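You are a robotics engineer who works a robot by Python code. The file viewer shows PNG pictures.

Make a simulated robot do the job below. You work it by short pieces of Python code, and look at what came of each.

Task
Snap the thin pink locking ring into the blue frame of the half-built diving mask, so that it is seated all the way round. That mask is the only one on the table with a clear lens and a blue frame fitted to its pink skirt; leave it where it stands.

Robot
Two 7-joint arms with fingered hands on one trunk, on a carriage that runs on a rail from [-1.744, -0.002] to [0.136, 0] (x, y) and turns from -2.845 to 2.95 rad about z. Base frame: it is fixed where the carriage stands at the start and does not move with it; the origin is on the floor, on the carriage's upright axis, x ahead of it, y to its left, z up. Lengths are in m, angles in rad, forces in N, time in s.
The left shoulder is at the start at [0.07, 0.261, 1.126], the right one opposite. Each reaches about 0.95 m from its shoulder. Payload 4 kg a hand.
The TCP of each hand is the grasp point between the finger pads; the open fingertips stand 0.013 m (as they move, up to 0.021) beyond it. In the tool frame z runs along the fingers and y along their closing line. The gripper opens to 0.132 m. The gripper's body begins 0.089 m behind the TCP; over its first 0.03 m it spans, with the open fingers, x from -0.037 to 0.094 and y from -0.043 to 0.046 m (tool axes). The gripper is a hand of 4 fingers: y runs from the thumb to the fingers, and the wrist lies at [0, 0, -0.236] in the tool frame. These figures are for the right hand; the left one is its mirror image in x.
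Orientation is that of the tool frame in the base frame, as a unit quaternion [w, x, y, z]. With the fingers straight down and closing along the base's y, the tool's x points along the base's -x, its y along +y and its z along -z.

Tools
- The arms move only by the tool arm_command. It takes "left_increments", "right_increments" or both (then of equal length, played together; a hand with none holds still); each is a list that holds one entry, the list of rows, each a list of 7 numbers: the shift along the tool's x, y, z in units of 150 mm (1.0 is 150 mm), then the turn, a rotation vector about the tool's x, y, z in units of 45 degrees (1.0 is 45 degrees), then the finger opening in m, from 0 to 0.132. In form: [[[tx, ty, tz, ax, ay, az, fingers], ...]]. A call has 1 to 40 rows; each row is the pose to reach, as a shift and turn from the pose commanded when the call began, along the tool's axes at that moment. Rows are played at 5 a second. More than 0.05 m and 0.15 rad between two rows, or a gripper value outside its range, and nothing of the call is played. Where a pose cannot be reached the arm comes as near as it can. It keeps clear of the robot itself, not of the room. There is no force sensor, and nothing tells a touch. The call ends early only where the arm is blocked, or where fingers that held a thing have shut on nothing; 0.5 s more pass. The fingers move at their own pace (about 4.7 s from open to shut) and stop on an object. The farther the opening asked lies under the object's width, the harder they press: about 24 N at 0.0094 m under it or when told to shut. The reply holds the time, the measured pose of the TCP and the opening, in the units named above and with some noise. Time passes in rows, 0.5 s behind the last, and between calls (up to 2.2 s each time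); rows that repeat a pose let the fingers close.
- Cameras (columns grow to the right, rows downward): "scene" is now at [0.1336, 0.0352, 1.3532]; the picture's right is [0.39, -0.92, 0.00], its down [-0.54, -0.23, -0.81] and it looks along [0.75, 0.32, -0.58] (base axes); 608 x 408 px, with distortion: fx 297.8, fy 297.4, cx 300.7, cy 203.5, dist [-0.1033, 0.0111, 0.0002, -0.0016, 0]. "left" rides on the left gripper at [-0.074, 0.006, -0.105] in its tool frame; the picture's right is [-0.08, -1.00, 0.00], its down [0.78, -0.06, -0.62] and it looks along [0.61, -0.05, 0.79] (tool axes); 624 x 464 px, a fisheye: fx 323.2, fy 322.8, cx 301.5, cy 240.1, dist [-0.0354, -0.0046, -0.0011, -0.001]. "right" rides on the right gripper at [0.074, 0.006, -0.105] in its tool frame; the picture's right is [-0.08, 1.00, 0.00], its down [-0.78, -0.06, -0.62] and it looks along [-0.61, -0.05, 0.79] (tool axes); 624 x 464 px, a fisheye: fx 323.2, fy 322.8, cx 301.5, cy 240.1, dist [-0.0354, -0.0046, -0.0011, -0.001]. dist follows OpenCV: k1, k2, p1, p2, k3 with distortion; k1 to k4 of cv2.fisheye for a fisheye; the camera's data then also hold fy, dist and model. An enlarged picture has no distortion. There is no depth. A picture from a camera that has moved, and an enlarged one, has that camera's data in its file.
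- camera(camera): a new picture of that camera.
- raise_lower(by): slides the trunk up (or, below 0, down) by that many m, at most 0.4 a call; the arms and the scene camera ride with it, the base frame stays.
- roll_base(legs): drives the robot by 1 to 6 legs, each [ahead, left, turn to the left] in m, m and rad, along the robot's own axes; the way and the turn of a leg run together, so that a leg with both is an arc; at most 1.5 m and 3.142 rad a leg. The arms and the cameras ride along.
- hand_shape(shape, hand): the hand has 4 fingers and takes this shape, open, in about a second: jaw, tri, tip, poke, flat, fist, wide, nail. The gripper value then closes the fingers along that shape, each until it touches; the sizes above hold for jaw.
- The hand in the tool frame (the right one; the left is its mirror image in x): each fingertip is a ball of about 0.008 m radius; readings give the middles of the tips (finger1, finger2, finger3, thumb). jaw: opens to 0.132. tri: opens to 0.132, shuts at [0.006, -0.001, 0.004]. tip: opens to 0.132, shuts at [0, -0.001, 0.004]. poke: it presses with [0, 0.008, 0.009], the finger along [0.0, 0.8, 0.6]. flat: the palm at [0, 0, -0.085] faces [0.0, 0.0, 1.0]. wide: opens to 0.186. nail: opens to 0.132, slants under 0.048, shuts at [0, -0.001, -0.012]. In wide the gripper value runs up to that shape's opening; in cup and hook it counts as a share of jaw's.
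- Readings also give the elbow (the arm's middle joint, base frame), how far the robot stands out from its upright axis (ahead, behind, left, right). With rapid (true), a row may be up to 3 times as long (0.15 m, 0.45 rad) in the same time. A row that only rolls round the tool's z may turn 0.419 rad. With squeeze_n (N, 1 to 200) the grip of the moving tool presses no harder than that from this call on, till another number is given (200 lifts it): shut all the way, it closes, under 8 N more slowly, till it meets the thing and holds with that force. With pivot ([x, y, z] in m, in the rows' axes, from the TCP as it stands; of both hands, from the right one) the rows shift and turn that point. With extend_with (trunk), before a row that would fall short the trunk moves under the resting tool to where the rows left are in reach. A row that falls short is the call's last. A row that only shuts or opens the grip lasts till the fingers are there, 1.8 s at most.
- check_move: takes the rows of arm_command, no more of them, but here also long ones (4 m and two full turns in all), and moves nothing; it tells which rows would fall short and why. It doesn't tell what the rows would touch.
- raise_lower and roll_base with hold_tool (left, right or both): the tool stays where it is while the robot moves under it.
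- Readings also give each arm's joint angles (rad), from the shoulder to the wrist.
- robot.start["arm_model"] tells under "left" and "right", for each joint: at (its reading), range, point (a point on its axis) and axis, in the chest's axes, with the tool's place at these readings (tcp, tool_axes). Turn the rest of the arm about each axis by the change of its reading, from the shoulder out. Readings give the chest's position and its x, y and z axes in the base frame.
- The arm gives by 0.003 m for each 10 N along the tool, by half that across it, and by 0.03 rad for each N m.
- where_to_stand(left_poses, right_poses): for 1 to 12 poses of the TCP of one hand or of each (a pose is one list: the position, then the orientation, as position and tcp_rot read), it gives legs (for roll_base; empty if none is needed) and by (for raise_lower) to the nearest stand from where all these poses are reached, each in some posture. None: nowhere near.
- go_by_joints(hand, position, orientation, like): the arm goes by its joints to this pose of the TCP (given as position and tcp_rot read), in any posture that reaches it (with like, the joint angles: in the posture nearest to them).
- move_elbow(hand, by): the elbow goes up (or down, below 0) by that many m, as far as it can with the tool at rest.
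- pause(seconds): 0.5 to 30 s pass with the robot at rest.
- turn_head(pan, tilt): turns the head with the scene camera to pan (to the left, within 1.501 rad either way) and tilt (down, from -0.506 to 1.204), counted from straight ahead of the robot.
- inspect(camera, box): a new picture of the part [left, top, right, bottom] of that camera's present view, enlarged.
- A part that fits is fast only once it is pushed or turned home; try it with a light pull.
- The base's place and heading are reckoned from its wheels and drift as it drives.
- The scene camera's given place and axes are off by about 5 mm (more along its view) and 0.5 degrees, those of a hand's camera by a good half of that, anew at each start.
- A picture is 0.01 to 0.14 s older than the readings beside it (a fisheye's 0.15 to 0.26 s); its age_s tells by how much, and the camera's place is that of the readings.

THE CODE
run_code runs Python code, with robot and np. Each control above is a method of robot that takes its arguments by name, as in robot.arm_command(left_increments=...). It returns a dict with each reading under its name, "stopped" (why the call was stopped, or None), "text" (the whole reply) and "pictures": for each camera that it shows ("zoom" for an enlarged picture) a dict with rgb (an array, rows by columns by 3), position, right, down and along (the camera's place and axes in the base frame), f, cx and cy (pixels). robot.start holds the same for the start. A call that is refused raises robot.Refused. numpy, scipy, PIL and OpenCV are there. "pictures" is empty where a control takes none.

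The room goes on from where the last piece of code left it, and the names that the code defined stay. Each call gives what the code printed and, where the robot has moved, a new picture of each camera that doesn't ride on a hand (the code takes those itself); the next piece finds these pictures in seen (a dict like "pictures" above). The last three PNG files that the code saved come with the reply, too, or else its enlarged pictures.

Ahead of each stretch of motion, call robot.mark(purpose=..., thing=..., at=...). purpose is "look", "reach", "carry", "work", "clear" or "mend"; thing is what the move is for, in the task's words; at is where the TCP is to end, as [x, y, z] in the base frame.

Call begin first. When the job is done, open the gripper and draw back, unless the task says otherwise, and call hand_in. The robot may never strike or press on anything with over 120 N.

Request:
begin()

```text
The code runs in /workdir/runs/start0.
time_s: 0.0
left_position: [0.6079, 0.2825, 1.024]
left_tcp_rot: [0.0, 0.0, 1.0, 0.0]
left_opening: 0.1317
left_shape: jaw
left_fingertips: [[-0.0232, 0.0739, 0.0053], [0.0001, 0.0736, 0.0056], [0.0224, 0.0744, 0.0052], [0.0003, -0.0765, 0.0044]]
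left_joint angles: [1.632, 0.726, -1.279, 1.319, -1.609, 1.904, -0.976]
left_elbow: [0.3666, 0.4867, 1.1523]
right_position: [0.6058, -0.2237, 0.9074]
right_tcp_rot: [-0.001, 0.0, 1.0, 0.0]
right_opening: 0.1319
right_shape: jaw
right_fingertips: [[0.0234, 0.0738, 0.0049], [-0.0002, 0.0736, 0.0048], [-0.0239, 0.0741, 0.0048], [0.0003, -0.0752, 0.0042]]
right_joint angles: [1.236, 0.625, -1.068, 1.817, 1.368, -1.922, -0.483]
right_elbow: [0.3761, -0.4587, 1.0372]
trunk travel left (down, up): [-0.604, 0.336]
robot x, y, heading: [-0.0029, 0.001, 0.004]
stands out: [0.708, 1.954, 0.564, 0.536]
chest position: [0.0006, -0.0012, 1.1268]
chest axes: [[1.0, 0.0, 0.0], [0.0, 1.0, 0.0], [0.0, 0.0, 1.0]]
head pan, tilt: [0.398, 0.621]
at 0 s; pictures: scene
```

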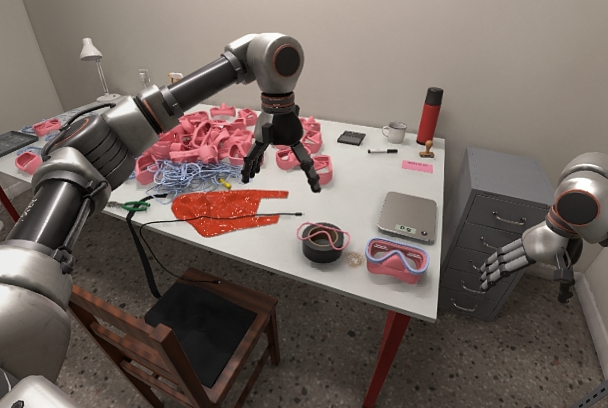

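```python
from PIL import Image
import json
print(robot.start.keys())
print(robot.start['text'][:200])
def save(p,name):
    Image.fromarray(p['rgb']).save(name)
r=robot.inspect(camera='scene',box=[285,200,445,300])
z0=r['pictures']['zoom']; save(z0,'z0.png')
print({k:v for k,v in z0.items() if k!='rgb'}, z0['rgb'].shape)
r=robot.inspect(camera='scene',box=[355,230,440,290])
z1=r['pictures']['zoom']; save(z1,'z1.png')
r=robot.inspect(camera='scene',box=[285,212,365,268])
z2=r['pictures']['zoom']; save(z2,'z2.png')
print(robot.start['arm_model'])
```

```text
dict_keys(['stopped', 'text', 'time_s', 'left_position', 'left_tcp_rot', 'left_opening', 'left_shape', 'left_fingertips', 'left_joint angles', 'left_elbow', 'right_position', 'right_tcp_rot', 'right_opening', 'right_shape', 'right_fingertips', 'right_joint angles', 'right_elbow', 'trunk travel left (down, up)', 'robot x, y, heading', 'stands out', 'chest position', 'chest axes', 'head pan, tilt', 'pictures', 'arm_model'])
time_s: 0.0
left_position: [0.6079, 0.2825, 1.024]
left_tcp_rot: [0.0, 0.0, 1.0, 0.0]
left_opening: 0.1317
left_shape: jaw
left_fingertips: [[-0.0232, 0.0739, 0.0053], [0.0001, 0.0736, 0.0056], [0.022
{'position': array([0.1336, 0.0352, 1.3532]), 'right': array([ 0.3873, -0.9219,  0.    ]), 'down': array([-0.5363, -0.2253, -0.8134]), 'along': array([ 0.7499,  0.315 , -0.5817]), 'f': 1090.4, 'cx': 58.0, 'cy': 27.4, 'age_s': 0.038} (410, 608, 3)
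{'left': {'at': [1.63223, 0.72553, -1.2788, 1.32017, -1.60937, 1.90433, -0.97564], 'range': [[-1.15192, 2.96706], [-0.40143, 2.56563], [-2.56563, 2.56563], [0.03491, 2.51327], [-2.86234, 2.86234], [-2.00713, 2.00713], [-3.00197, 3.00197]], 'point': [[0.07, 0.1879, 0.0], [0.07, 0.261, 0.0], [0.1535, 0.3352, 0.0051], [0.3675, 0.4858, 0.0273], [0.4682, 0.4555, 0.0608], [0.6077, 0.283, 0.1344], [0.6077, 0.2829, 0.0794]], 'axis': [[0.0, -1.0, 0.0], [-0.0613, 0.0, 0.9981], [-0.7467, -0.6636, -0.0459], [0.2495, -0.2154, -0.9441], [-0.7826, 0.5294, -0.3276], [0.5604, 0.8282, -0.0001], [-0.0001, 0.0001, 1.0]], 'slides': [False, False, False, False, False, False, False], 'tcp': [0.6077, 0.2829, -0.1019], 'tool_axes': [[-1.0, -0.0004, -0.0001], [-0.0004, 1.0, -0.0001], [0.0001, -0.0001, -1.0]]}, 'right': {'at': [1.23534, 0.62448, -1.06762, 1.81724, 1.36764, -1.92126, -0.48398], 'range': [[-1.15192, 2.96706], [-0.40143, 2.56563], [-2.56563, 2.56563], [0.03491, 2.51327], [-2.86234, 2.86234], [-2.00713, 2.00713], [-3.00197, 3.00197]], 'point': [[0.07, -0.1879, 0.0], [0.07, -0.261, 0.0], [0.1556, -0.3264, -0.0299], [0.3755, -0.4566, -0.0905], [0.4499, -0.381, -0.0602], [0.6052, -0.2242, 0.017], [0.6052, -0.2242, -0.038]], 'axis': [[0.0, -1.0, 0.0], [-0.3293, 0.0, -0.9442], [0.766, -0.5847, -0.2671], [0.0222, -0.3912, 0.92], [0.4362, 0.8318, 0.3432], [0.8856, -0.4645, 0.0003], [0.0002, -0.0003, -1.0]], 'slides': [False, False, False, False, False, False, False], 'tcp': [0.6052, -0.2243, -0.2194], 'tool_axes': [[-1.0, -0.0008, -0.0002], [-0.0008, 1.0, -0.0003], [0.0002, -0.0003, -1.0]]}}
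at 0 s; pictures: z0.png, z1.png, z2.png
```

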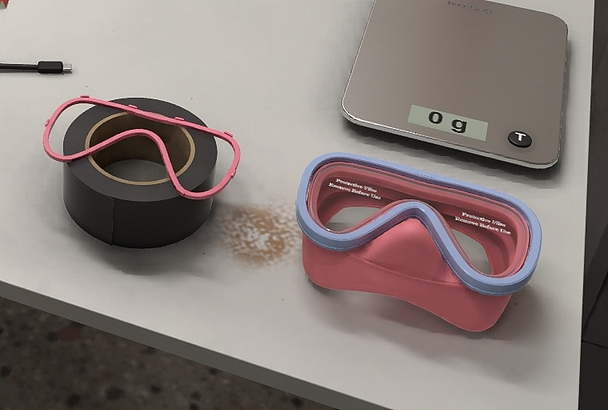

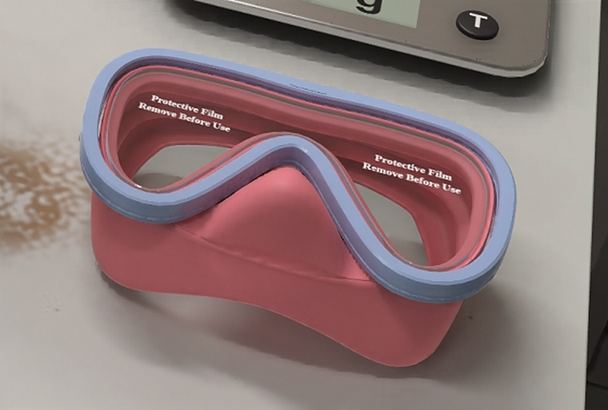

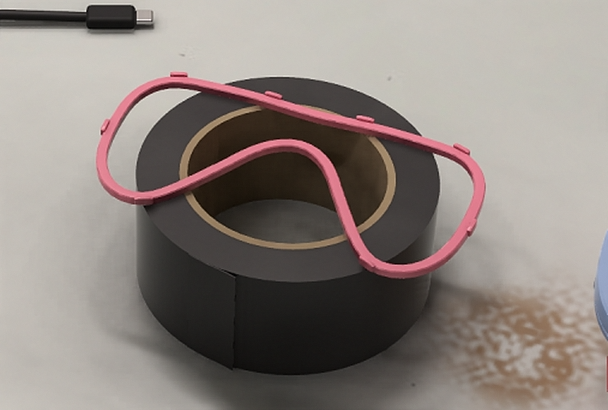

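```python
L0=robot.camera(camera='left')['pictures']['left']; save(L0,'L0.png')
R0=robot.camera(camera='right')['pictures']['right']; save(R0,'R0.png')
S0=robot.camera(camera='scene')['pictures']['scene']
for p in (L0,R0,S0): print({k:v for k,v in p.items() if k!='rgb'})
Image.fromarray(S0['rgb']).resize((1216,816),Image.LANCZOS).save('S0.png')
```

```text
{'position': array([0.6822, 0.2885, 1.1302]), 'right': array([ 7.74e-02, -9.97e-01,  8.00e-04]), 'down': array([-0.785 , -0.0605,  0.6166]), 'along': array([-0.6147, -0.0483, -0.7873]), 'f': 323.2, 'cx': 301.5, 'cy': 240.1, 'fy': 322.8, 'dist': array([-0.0354, -0.0046, -0.0011, -0.001 ]), 'model': 'fisheye', 'age_s': 0.169}
{'position': array([ 0.5318, -0.2175,  1.0117]), 'right': array([ 0.0775,  0.997 , -0.0025]), 'down': array([ 0.7845, -0.0595,  0.6173]), 'along': array([ 0.6152, -0.0498, -0.7868]), 'f': 323.2, 'cx': 301.5, 'cy': 240.1, 'fy': 322.8, 'dist': array([-0.0354, -0.0046, -0.0011, -0.001 ]), 'model': 'fisheye', 'age_s': 0.195}
{'position': array([0.1336, 0.0352, 1.3532]), 'right': array([ 0.3873, -0.9219,  0.    ]), 'down': array([-0.5363, -0.2253, -0.8134]), 'along': array([ 0.7499,  0.315 , -0.5817]), 'f': 297.8, 'cx': 300.7, 'cy': 203.5, 'fy': 297.4, 'dist': array([-0.1033,  0.0111,  0.0002, -0.0016,  0.    ]), 'model': 'radial', 'age_s': 0.038}
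at 0 s; pictures: L0.png, R0.png, S0.png
```

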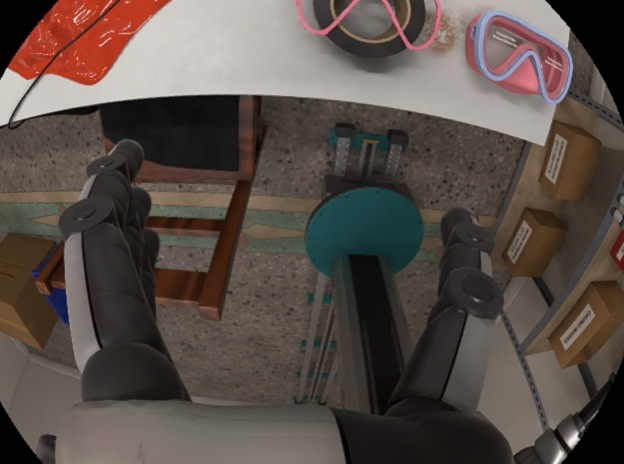

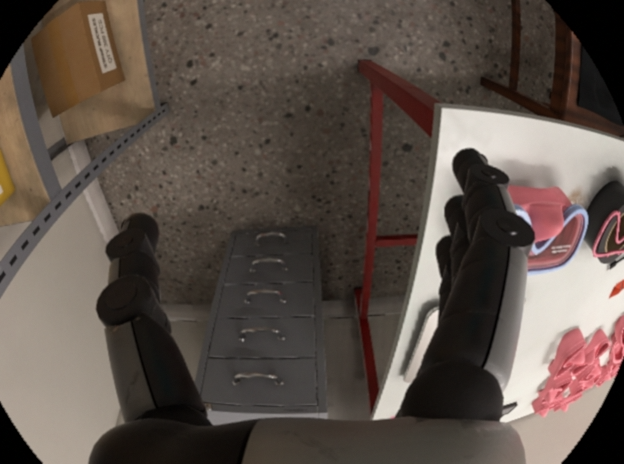

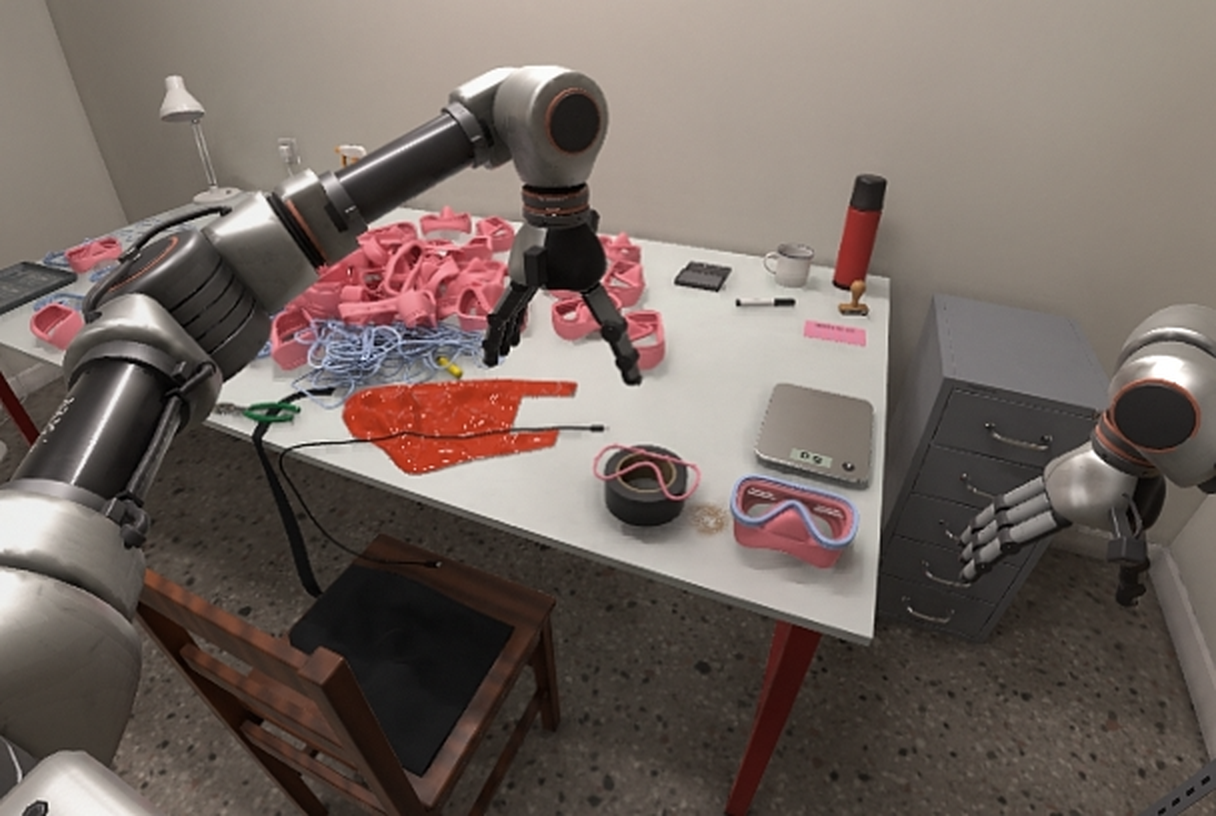

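```python
def insp(cam,box,name=None):
    p=robot.inspect(camera=cam,box=box)['pictures']['zoom']
    if name: save(p,name)
    return p
def meta(p): return {k:(np.round(v,4) if isinstance(v,np.ndarray) else v) for k,v in p.items() if k!='rgb'}
Lm=insp('left',[455,0,590,112],'Lm.png'); print(meta(Lm),Lm['rgb'].shape)
Lr=insp('left',[285,0,450,90],'Lr.png'); print(meta(Lr),Lr['rgb'].shape)
Rm=insp('right',[495,170,624,290],'Rm.png'); print(meta(Rm),Rm['rgb'].shape)
```

```text
{'position': array([0.6822, 0.2885, 1.1302]), 'right': array([ 7.74e-02, -9.97e-01,  8.00e-04]), 'down': array([-0.785 , -0.0605,  0.6166]), 'along': array([-0.6147, -0.0483, -0.7873]), 'f': 371.7, 'cx': -173.2, 'cy': 796.9, 'age_s': 0.169} (624, 624, 3)
{'position': array([0.6822, 0.2885, 1.1302]), 'right': array([ 7.74e-02, -9.97e-01,  8.00e-04]), 'down': array([-0.785 , -0.0605,  0.6166]), 'along': array([-0.6147, -0.0483, -0.7873]), 'f': 851.1, 'cx': 55.3, 'cy': 987.8, 'age_s': 0.169} (624, 624, 3)
{'position': array([ 0.5318, -0.2175,  1.0117]), 'right': array([ 0.0775,  0.997 , -0.0025]), 'down': array([ 0.7845, -0.0595,  0.6173]), 'along': array([ 0.6152, -0.0498, -0.7868]), 'f': 560.0, 'cx': -389.3, 'cy': 345.2, 'age_s': 0.195} (624, 624, 3)
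at 0 s; pictures: Lm.png, Lr.png, Rm.png
```

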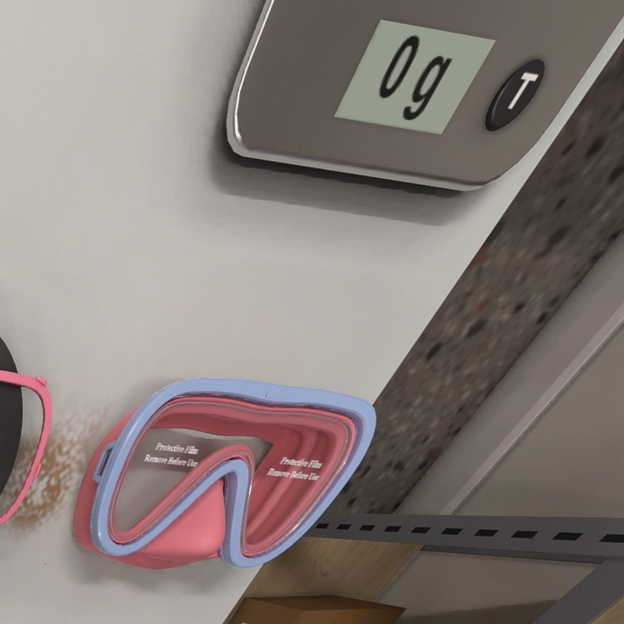

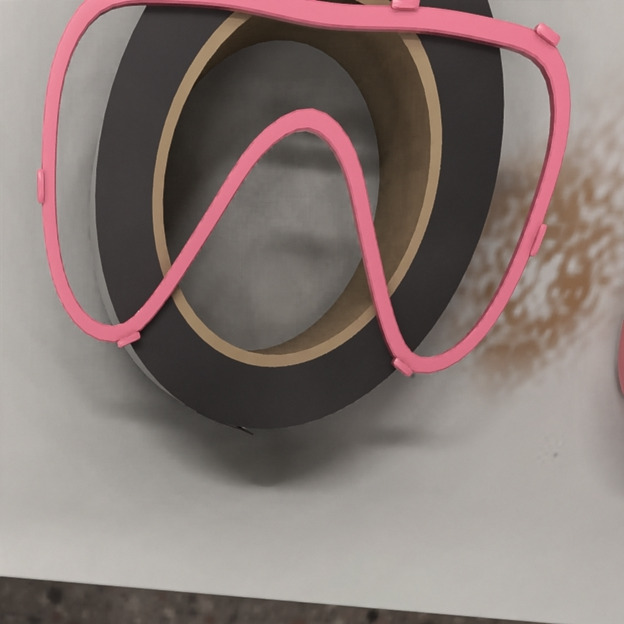

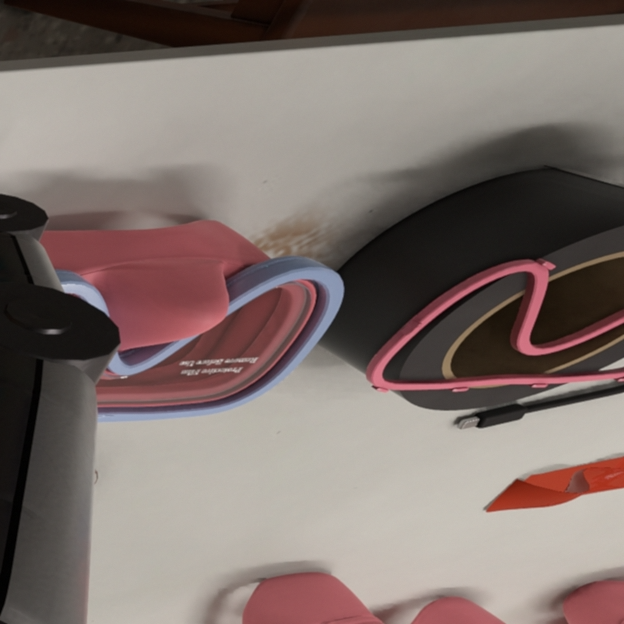

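```python
import cv2
from scipy.spatial.transform import Rotation as Rot
def camR(p): 
    M=np.stack([p['right'],p['down'],p['along']],1)
    U,_,Vt=np.linalg.svd(M); return U@Vt
def ray(p,u,v):
    if 'dist' in p:
        K=np.array([[p['f'],0,p['cx']],[0,p['fy'],p['cy']],[0,0,1.]])
        pt=np.array([[[u,v]]],float)
        if p['model']=='fisheye': xy=cv2.fisheye.undistortPoints(pt,K,np.array(p['dist']))[0,0]
        else: xy=cv2.undistortPoints(pt,K,np.array(p['dist']))[0,0]
    else: xy=np.array([(u-p['cx'])/p['f'],(v-p['cy'])/p['f']])
    d=camR(p)@np.array([xy[0],xy[1],1]); return np.array(p['position']),d/np.linalg.norm(d)
def proj(p,X):
    X=np.atleast_2d(X); c=(X-np.array(p['position']))@camR(p)
    if 'dist' in p:
        K=np.array([[p['f'],0,p['cx']],[0,p['fy'],p['cy']],[0,0,1.]])
        if p['model']=='fisheye': return cv2.fisheye.projectPoints(c[None].astype(float),np.zeros(3),np.zeros(3),K,np.array(p['dist']))[0][0]
        return cv2.projectPoints(c.astype(float),np.zeros(3),np.zeros(3),K,np.array(p['dist']))[0][:,0]
    return np.stack([p['f']*c[:,0]/c[:,2]+p['cx'],p['f']*c[:,1]/c[:,2]+p['cy']],1)
def tri(*obs):
    A=np.zeros((3,3));b=np.zeros(3);rs=[]
    for p,u,v in obs:
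        o,d=ray(p,u,v);M=np.eye(3)-np.outer(d,d);A+=M;b+=M@o;rs.append((o,M))
    X=np.linalg.solve(A,b)
    return np.round(X,4),[round(float(np.linalg.norm(M@(X-o)))*1000,1) for o,M in rs]
def onz(p,u,v,z):
    o,d=ray(p,u,v); return o+d*(z-o[2])/d[2]
print('tab TR',tri((z2,462,149),(Lr,547,35),(Rm,380,387)))
print('tab R',tri((z2,474,227),(Lr,540,238)))
print('tab BR',tri((z2,367,265),(Lr,402,366)))
print('tab BL',tri((z2,144,201),(Lr,129,340)))
print('tab L',tri((z2,105,126),(Lr,41,187)))
print('tab T3',tri((z2,366,118),(Lr,405,4),(Rm,460,389)))
print('nose',tri((z2,290,143),(Lr,307,118)))
print('P left',tri((z1,154,98),(Lm,158,446)))
print('P right',tri((z1,378,158),(Lm,283,461)))
print('T',tri((z1,478,21),(Lm,520,90)))
print('usb',tri((z2,153,19),(Rm,459,424)))
```

```text
tab TR (array([0.7557, 0.1604, 0.8014]), [7.1, 5.9, 3.1])
tab R (array([0.7145, 0.1464, 0.8067]), [5.5, 5.5])
tab BR (array([0.682 , 0.1766, 0.8063]), [4.9, 4.9])
tab BL (array([0.6812, 0.2623, 0.8091]), [3.9, 3.9])
tab L (array([0.7123, 0.2911, 0.8118]), [3.7, 3.7])
tab T3 (array([0.7582, 0.1997, 0.8026]), [6.7, 6.1, 3.0])
nose (array([0.7315, 0.2219, 0.81  ]), [3.4, 3.4])
P left (array([0.7316, 0.0761, 0.8097]), [6.3, 6.3])
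P right (array([ 0.7316, -0.0107,  0.8087]), [6.8, 6.8])
T (array([ 0.8747, -0.0463,  0.7738]), [7.4, 7.4])
usb (array([0.8483, 0.3232, 0.7527]), [3.9, 3.9])
at 0 s; pictures: none, as the robot has not moved
```

```python
La=insp('left',[385,0,445,60],'La.png'); print(meta(La))
Lb=insp('left',[468,20,538,90],'Lb.png'); print(meta(Lb))
Lc=insp('left',[515,35,580,100],'Lc.png'); print(meta(Lc))
```

```text
{'position': array([0.6822, 0.2885, 1.1302]), 'right': array([ 7.74e-02, -9.97e-01,  8.00e-04]), 'down': array([-0.785 , -0.0605,  0.6166]), 'along': array([-0.6147, -0.0483, -0.7873]), 'f': 1492.2, 'cx': -390.8, 'cy': 1598.5, 'age_s': 0.169}
{'position': array([0.6822, 0.2885, 1.1302]), 'right': array([ 7.74e-02, -9.97e-01,  8.00e-04]), 'down': array([-0.785 , -0.0605,  0.6166]), 'along': array([-0.6147, -0.0483, -0.7873]), 'f': 974.0, 'cx': -618.5, 'cy': 1169.7, 'age_s': 0.169}
{'position': array([0.6822, 0.2885, 1.1302]), 'right': array([ 7.74e-02, -9.97e-01,  8.00e-04]), 'down': array([-0.785 , -0.0605,  0.6166]), 'along': array([-0.6147, -0.0483, -0.7873]), 'f': 398.4, 'cx': -230.5, 'cy': 854.1, 'age_s': 0.169}
at 0 s; pictures: La.png, Lb.png, Lc.png
```

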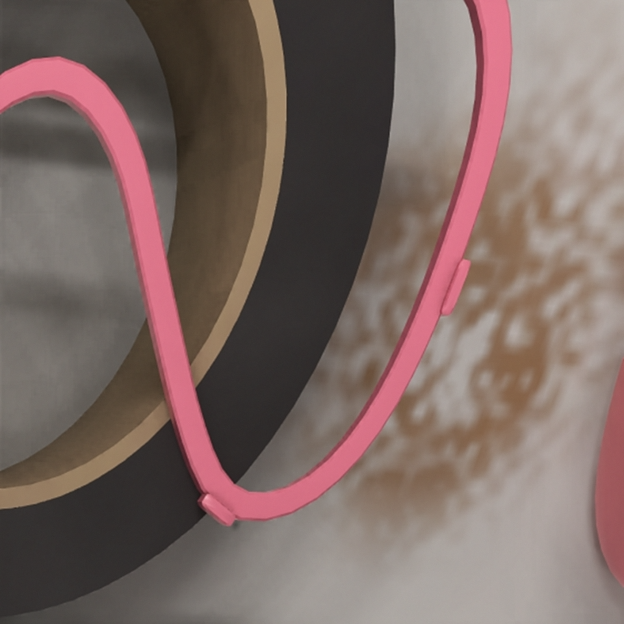

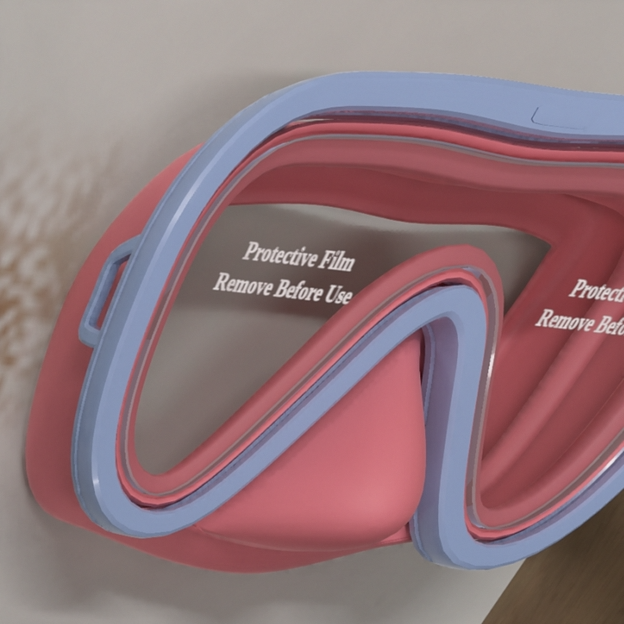

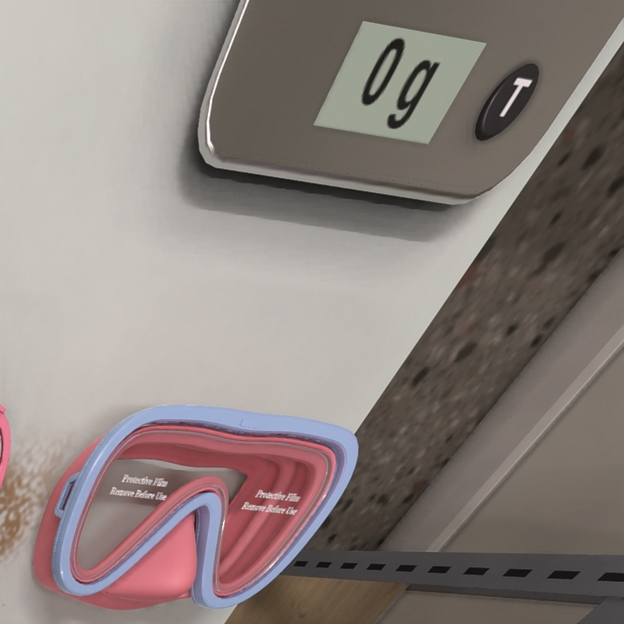

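```python
def ortho(p,z,xc,yc,hx,hy,res=0.0002,grid=True):
    # picture: up=+x, left=+y
    xs=np.arange(xc+hx,xc-hx,-res); ys=np.arange(yc+hy,yc-hy,-res)
    X,Y=np.meshgrid(xs,ys,indexing='ij')
    P=np.stack([X.ravel(),Y.ravel(),np.full(X.size,z)],1)
    uv=proj(p,P).reshape(X.shape+(2,)).astype(np.float32)
    im=cv2.remap(p['rgb'],uv[...,0],uv[...,1],cv2.INTER_CUBIC)
    if grid:
        ov=im.copy()
        for x in np.arange(np.ceil((xc-hx)*100),(xc+hx)*100):
            r=int(round((xc+hx-x/100)/res)); cv2.line(ov,(0,r),(im.shape[1],r),(0,255,255),1); cv2.putText(im,'%.2f'%(x/100),(0,r-2),0,0.35,(255,255,0),1); cv2.putText(ov,'%.2f'%(x/100),(0,r-2),0,0.35,(255,255,0),1)
        for y in np.arange(np.ceil((yc-hy)*100),(yc+hy)*100):
            c=int(round((yc+hy-y/100)/res)); cv2.line(ov,(c,0),(c,im.shape[0]),(0,255,255),1); cv2.putText(im,'%.2f'%(y/100),(c+1,10),0,0.35,(255,255,0),1); cv2.putText(ov,'%.2f'%(y/100),(c+1,10),0,0.35,(255,255,0),1)
        im=cv2.addWeighted(im,0.75,ov,0.25,0)
    return im
def sv(im,n): Image.fromarray(im).save(n)
Lr2=insp('left',[285,0,470,60]); print(meta(Lr2))
sv(np.vstack([ortho(Lr2,0.808,0.72,0.22,0.06,0.1),ortho(z2,0.808,0.72,0.22,0.06,0.1)]),'a.png')
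sv(np.vstack([ortho(Lm,0.815,0.71,0.03,0.06,0.1),ortho(z1,0.815,0.71,0.03,0.06,0.1)]),'b.png')
```

```text
{'position': array([0.6822, 0.2885, 1.1302]), 'right': array([ 7.74e-02, -9.97e-01,  8.00e-04]), 'down': array([-0.785 , -0.0605,  0.6166]), 'along': array([-0.6147, -0.0483, -0.7873]), 'f': 729.4, 'cx': 47.4, 'cy': 954.2, 'age_s': 0.169}
at 0 s; pictures: a.png, b.png
```

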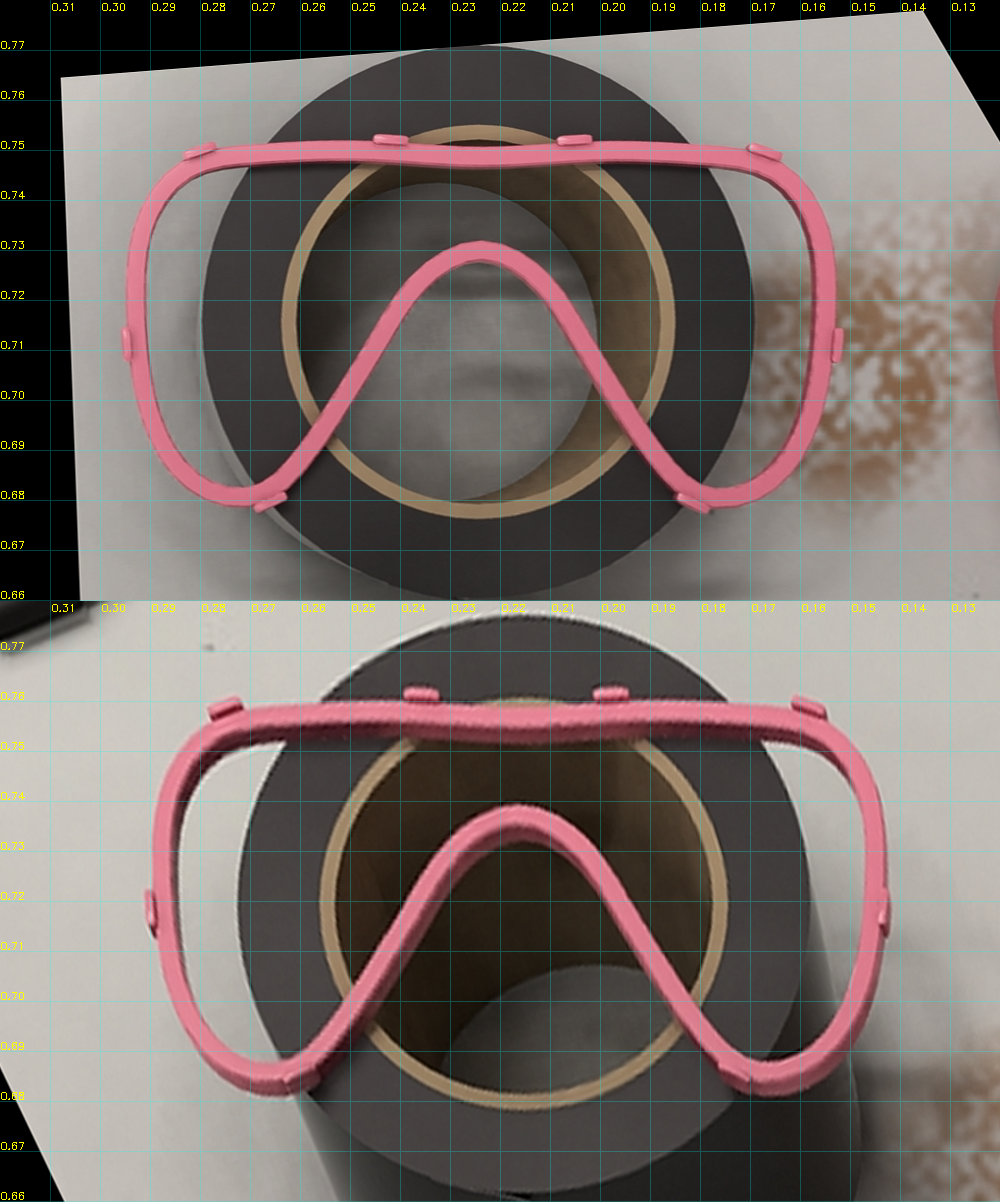

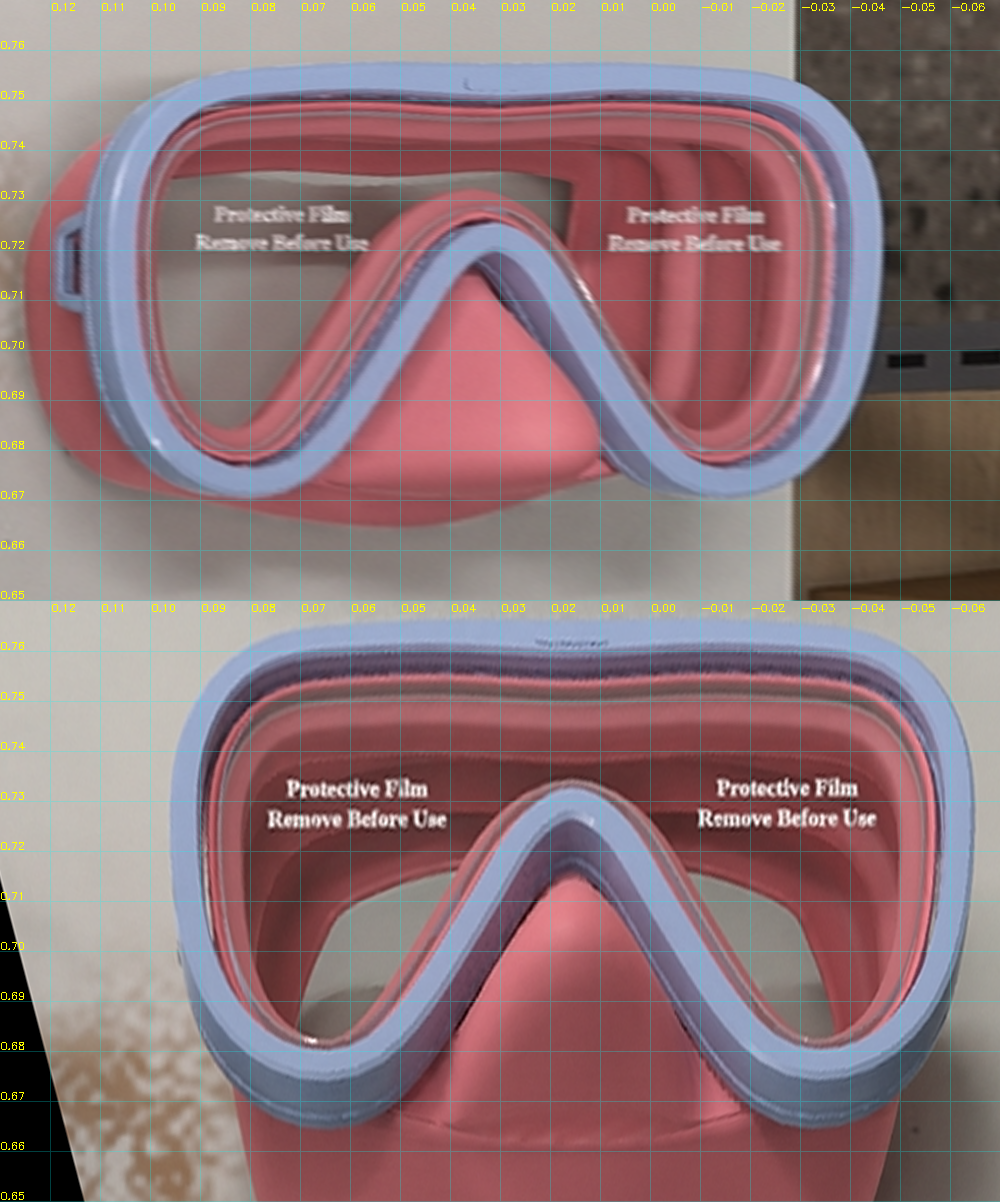

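```python
Ra=insp('right',[545,180,600,235],'Ra.png'); print(meta(Ra))
Rb=insp('right',[520,220,580,275],'Rb.png'); print(meta(Rb))
zh=insp('scene',[230,120,330,200],'zh.png'); print(meta(zh))
zr=insp('scene',[470,230,590,312]);
zs=insp('scene',[325,240,395,290]);
zc=insp('scene',[395,285,460,330]);
Lco=insp('left',[510,110,570,165]); Rco=insp('right',[415,85,475,140]);
Ls=insp('left',[420,10,475,85])
```

```text
{'position': array([ 0.5318, -0.2175,  1.0117]), 'right': array([ 0.0775,  0.997 , -0.0025]), 'down': array([ 0.7845, -0.0595,  0.6173]), 'along': array([ 0.6152, -0.0498, -0.7868]), 'f': 1260.5, 'cx': -1225.1, 'cy': 511.2, 'age_s': 0.195}
{'position': array([ 0.5318, -0.2175,  1.0117]), 'right': array([ 0.0775,  0.997 , -0.0025]), 'down': array([ 0.7845, -0.0595,  0.6173]), 'along': array([ 0.6152, -0.0498, -0.7868]), 'f': 1481.1, 'cx': -1219.1, 'cy': 262.6, 'age_s': 0.195}
{'position': array([0.1336, 0.0352, 1.3532]), 'right': array([ 0.3873, -0.9219,  0.    ]), 'down': array([-0.5363, -0.2253, -0.8134]), 'along': array([ 0.7499,  0.315 , -0.5817]), 'f': 1500.7, 'cx': 409.7, 'cy': 427.1, 'age_s': 0.038}
at 0 s; pictures: Ra.png, Rb.png, zh.png
```

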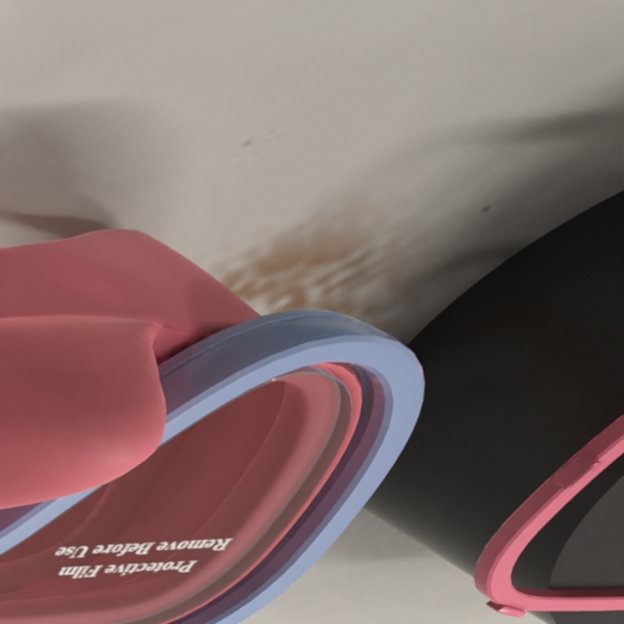

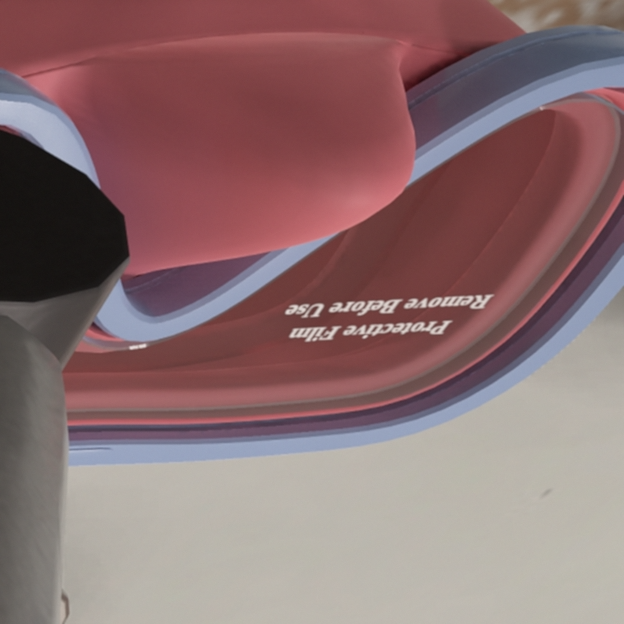

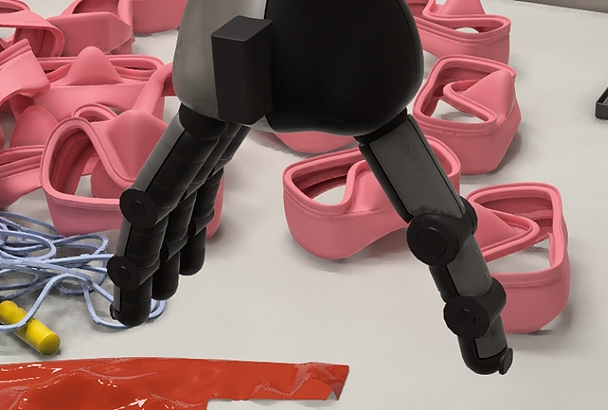

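```python
sv(np.hstack([ortho(p,0.75,0.71,0.13,0.06,0.05,res=0.00025) for p in (Ls,Ra,zs)]),'a.png')
sv(np.hstack([cv2.resize(p['rgb'],None,fx=1,fy=1)[:410] for p in (Lco,Rco,zc)]),'b.png')
print(Lco['rgb'].shape,Rco['rgb'].shape,zc['rgb'].shape)
```

```text
(624, 624, 3) (624, 624, 3) (410, 608, 3)
at 0 s; pictures: a.png, b.png
```

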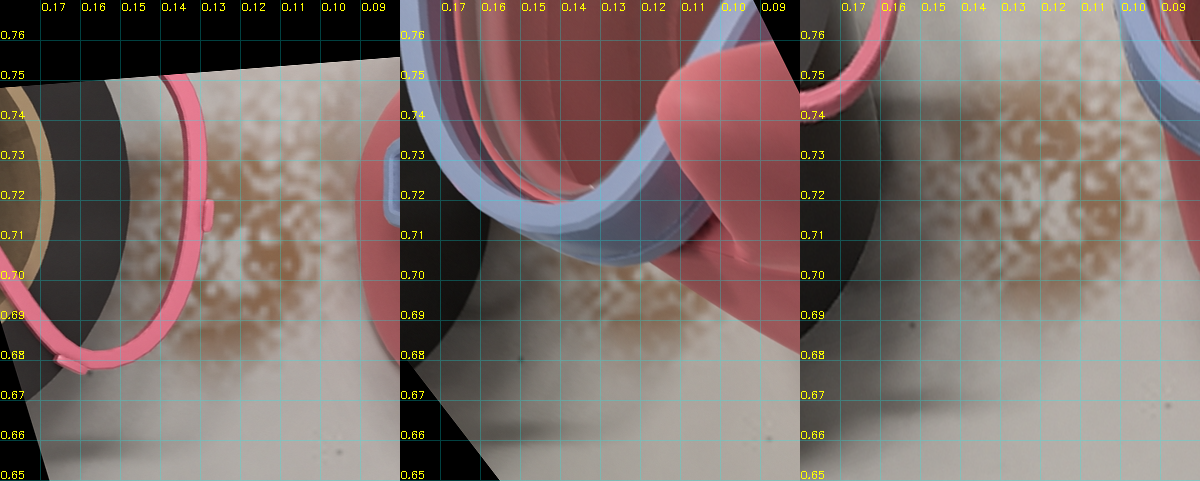

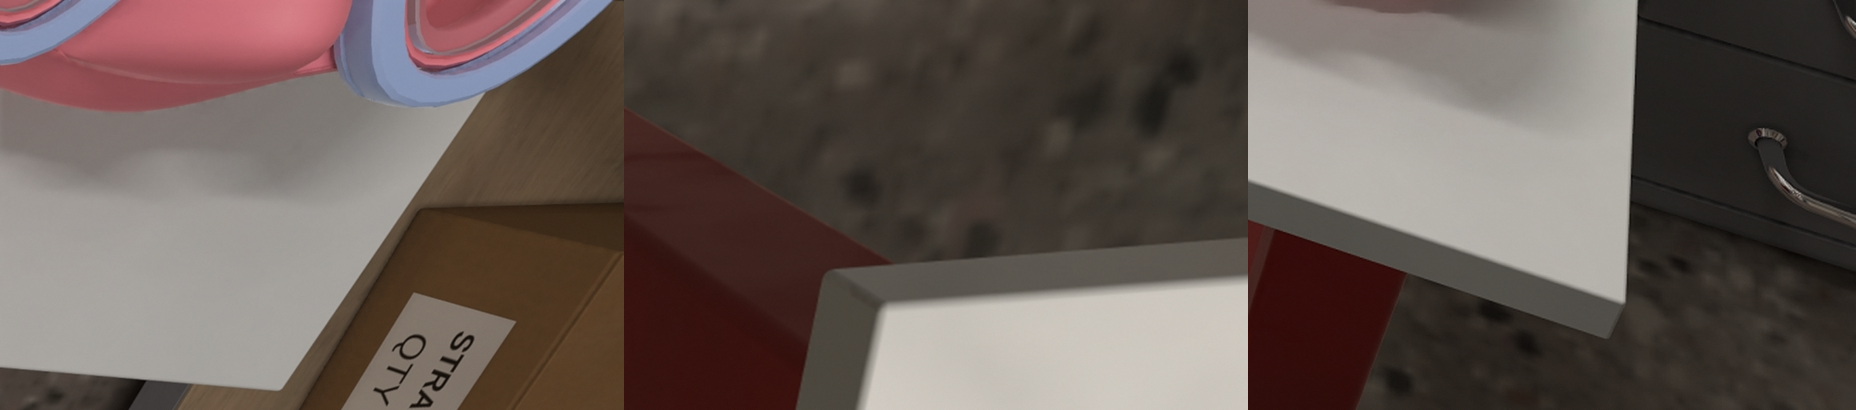

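```python
from scipy.optimize import least_squares
for p in (L0,Lm,Lr,La,Lb,Lc,Lr2,Lco,Ls): p['cam']='left';p['shot']='L0'
for p in (R0,Rm,Ra,Rb,Rco): p['cam']='right';p['shot']='R0'
for p in (S0,z0,z1,z2,zh,zr,zs,zc): p['cam']='scene';p['shot']='S0'
def o2(p,z,x,y): 
    u,v=proj(p,[x,y,z])[0]; return (p,u,v)
def oa(p,c,r,z,xc,yc,hx,hy,res): return o2(p,z,xc+hx-r*res,yc+hy-c*res)
A=lambda p,c,r: oa(p,c,r,0.808,0.72,0.22,0.06,0.1,0.0002)
B=lambda p,c,r: oa(p,c,r,0.75,0.71,0.13,0.06,0.05,0.00025)
OBS={
 'speck1':[B(Ls,339,452),B(Ra,369,438),B(zs,368,405.5)],
 'speck2':[B(Ra,120,358),B(zs,112,325)],
 'corner':[(Lco,282,390),(Rco,883-624,305),(zc,1626-1248,302)],
 'tabTL':[A(Lr2,200,151),A(z2,226,107)],
 'tabT2':[A(Lr2,391,140),A(z2,421,93)],
 'tabT3':[A(Lr2,574,140),A(z2,611,93),(Rm,460,389)],
 'tabTR':[A(Lr2,765,151),A(z2,809,106),(Ra,506,610)],
 'tabR':[A(Lr2,837,344),A(z2,885,307)],
 'tabL':[A(Lr2,127,343),A(z2,151,307)],
 'tabBL':[A(Lr2,270,502),A(z2,301,474)],
 'tabBR':[A(Lr2,693,502),A(z2,735,474)],
 'txtR':[(Lb,213,290),(z1,139,109),(Rb,494,295)],
 'txtm':[(Lb,353,272),(z1,222,121),(Rb,292,329)],
 'txtP':[(Lb,244,260),(z1,151,102),(Rb,453,321)],
 'Pright':[(z1,378,158),(Lm,283,461)],
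 'T':[(z1,478,21),(Lm,520,90)],
 'usb':[(z2,153,19),(Rm,459,424)],
}
CAMS=['scene','left','right']
def corr(p,e):
    q=dict(p);R=camR(p); q['position']=np.array(p['position'])+R@e[:3]
    R2=R@Rot.from_rotvec(e[3:]).as_matrix(); q['right'],q['down'],q['along']=R2.T; return q
def ba(OBS,same=[]):
    names=list(OBS); X0=np.array([tri(*OBS[n])[0] for n in names])
    sig=np.array([[.004,.004,.008,.006,.006,.006],[.002,.002,.004,.004,.004,.004],[.002,.002,.004,.004,.004,.004]])
    def f(x):
        E=x[:18].reshape(3,6);X=x[18:].reshape(-1,3);res=[(E/sig).ravel()]
        for n,P in zip(names,X):
            for p,u,v in OBS[n]:
                o,d=ray(corr(p,E[CAMS.index(p['cam'])]),u,v); w=P-o
                res.append((w-d*(w@d))/0.0004)
        for g in same:
            zz=np.array([X[names.index(n),2] for n in g]);res.append((zz-zz.mean())/0.0003)
        return np.concatenate(res)
    s=least_squares(f,np.r_[np.zeros(18),X0.ravel()],x_scale=0.001)
    C=np.linalg.inv(s.jac.T@s.jac);sd=np.sqrt(np.diag(C))
    print('cost',s.cost);print(np.round(s.x[:18].reshape(3,6)*1000,1))
    for n,P,d in zip(names,s.x[18:].reshape(-1,3),sd[18:].reshape(-1,3)): print(n,np.round(P,4),np.round(d*1000,1))
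    return dict(zip(CAMS,s.x[:18].reshape(3,6)))
E=ba(OBS,[['speck1','speck2','corner'],[n for n in OBS if n.startswith('tab')],['txtR','txtm','txtP','Pright']])
```

```text
cost 8.643467344255251
[[-3.2  2.6  5.4 -5.  -1.7  5. ]
 [ 0.7 -0.4 -3.2 -0.1  1.1  1.9]
 [-0.1 -0.2 -2.3 -0.3  4.1 -2.3]]
speck1 [0.6591 0.0922 0.7494] [2.  1.6 2.7]
speck2 [0.6791 0.1553 0.7495] [2.2 1.7 2.7]
corner [ 0.599  -0.0993  0.7495] [2.  1.7 2.7]
tabTL [0.7542 0.2785 0.8014] [2.3 2.1 2.5]
tabT2 [0.7565 0.2394 0.8015] [2.3 1.9 2.5]
tabT3 [0.7563 0.2017 0.8015] [2.3 1.8 2.5]
tabTR [0.754  0.1622 0.8012] [2.3 1.7 2.5]
tabR [0.7143 0.1474 0.8013] [2.1 1.6 2.5]
tabL [0.7147 0.2936 0.8014] [2.2 2.1 2.5]
tabBL [0.6819 0.264  0.8013] [2.1 2.  2.5]
tabBR [0.6817 0.1772 0.8013] [2.  1.7 2.5]
txtR [0.7235 0.0807 0.8047] [2.1 1.6 2.5]
txtm [0.7293 0.0487 0.8048] [2.1 1.5 2.5]
txtP [0.7293 0.0769 0.8049] [2.1 1.6 2.5]
Pright [ 0.7308 -0.01    0.8049] [2.2 1.6 2.5]
T [ 0.8739 -0.0452  0.7701] [2.8 1.8 2.8]
usb [0.8419 0.3251 0.7524] [3.  2.5 3. ]
at 0 s; pictures: none, as the robot has not moved
```

```python
C=lambda p: corr(p,E[p['cam']])
ims=[]
for z in (0.809,0.811,0.813):
    a=ortho(C(Lb),z,0.715,0.07,0.05,0.045,grid=False);b=ortho(C(z1),z,0.715,0.07,0.05,0.045,grid=False);c=ortho(C(Rm),z,0.715,0.07,0.05,0.045,grid=False)
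    bl=lambda im: np.clip((im[...,2].astype(float)-im[...,0])*4,0,255)
    ims.append(np.dstack([bl(a),bl(b),bl(c)]).astype(np.uint8))
sv(np.hstack(ims),'a.png')
sv(np.hstack([ortho(C(p),0.811,0.715,0.07,0.05,0.045,res=0.00015) for p in (Lb,z1,Rm)]),'b.png')
```

```text
at 0 s; pictures: a.png, b.png
```

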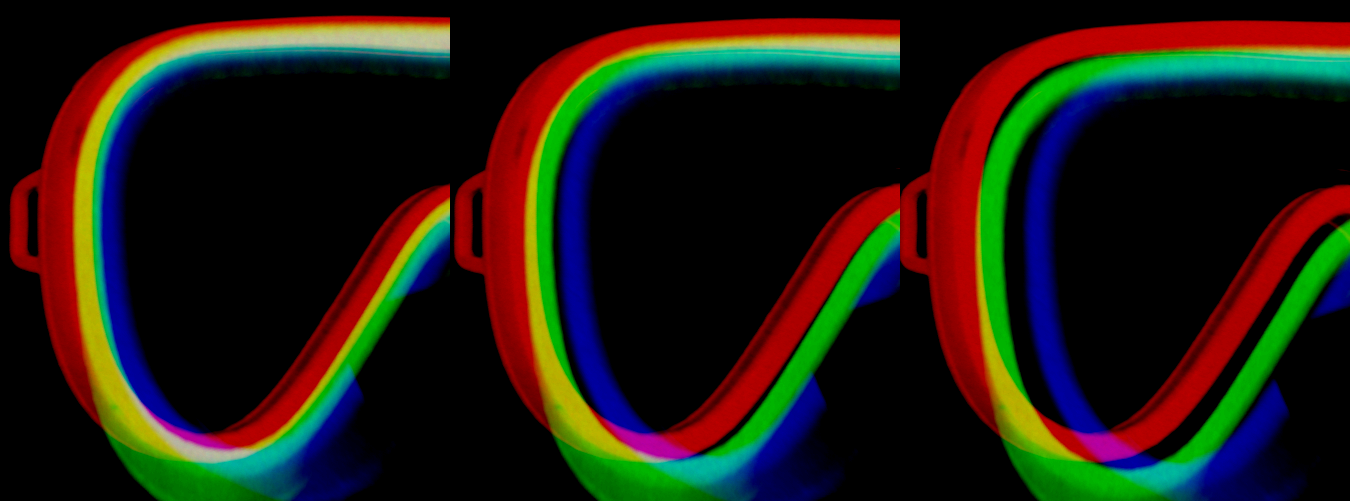

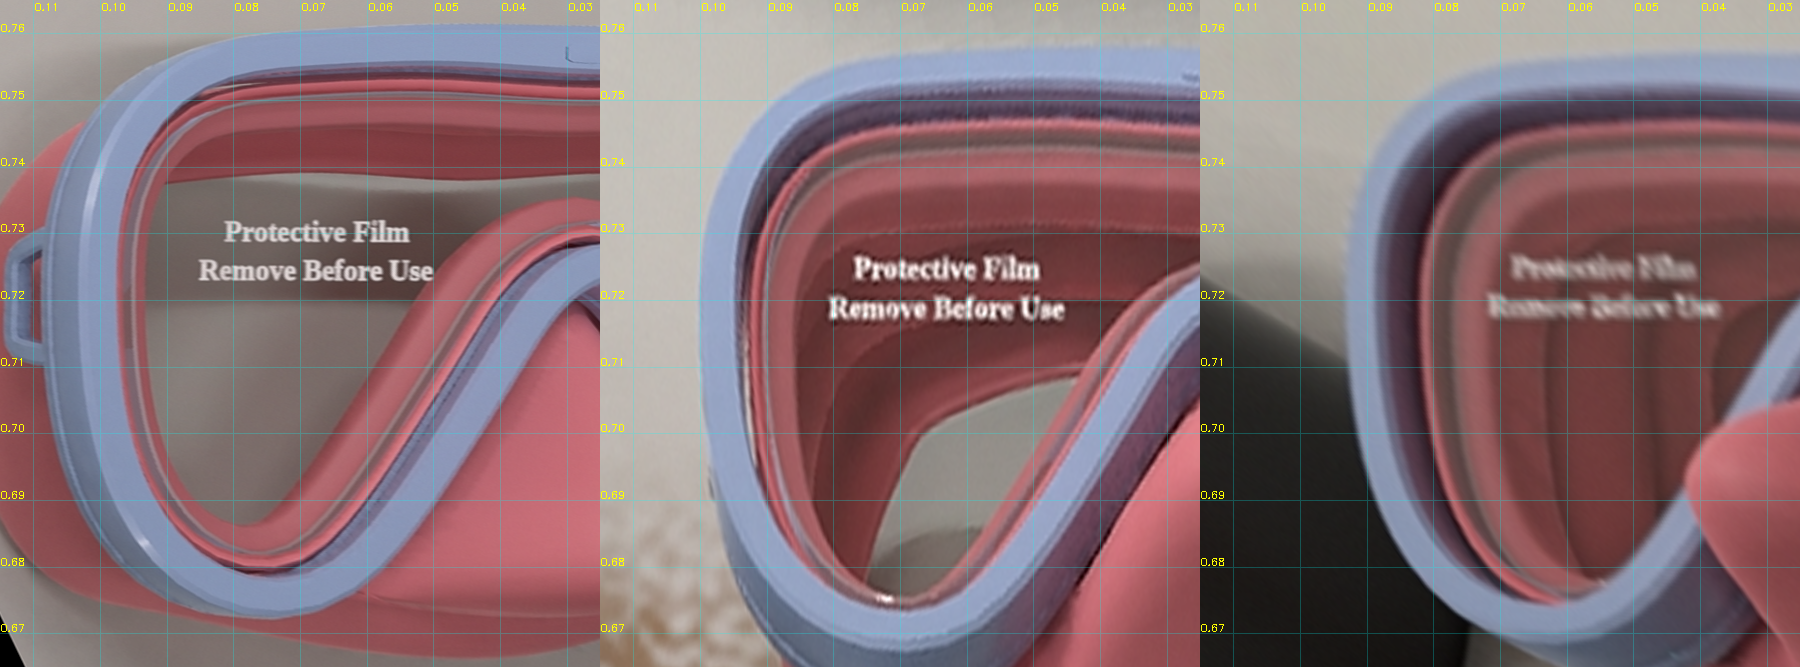

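```python
sv(np.hstack([ortho(C(p),0.808,0.715,0.07,0.05,0.045,res=0.00015) for p in (Lb,z1,Rm)]),'b.png')
a=ortho(C(Lr2),0.801,0.718,0.2205,0.05,0.09,res=0.00015);b=ortho(C(Lm),0.808,0.718,0.021,0.05,0.09,res=0.00015)
sv(np.vstack([a,b]),'a.png')
a=ortho(C(z2),0.801,0.718,0.2205,0.05,0.09,res=0.00015);b=ortho(C(z1),0.808,0.718,0.021,0.05,0.09,res=0.00015)
sv(np.vstack([a,b]),'c.png')
```

```text
at 0 s; pictures: b.png, a.png, c.png
```

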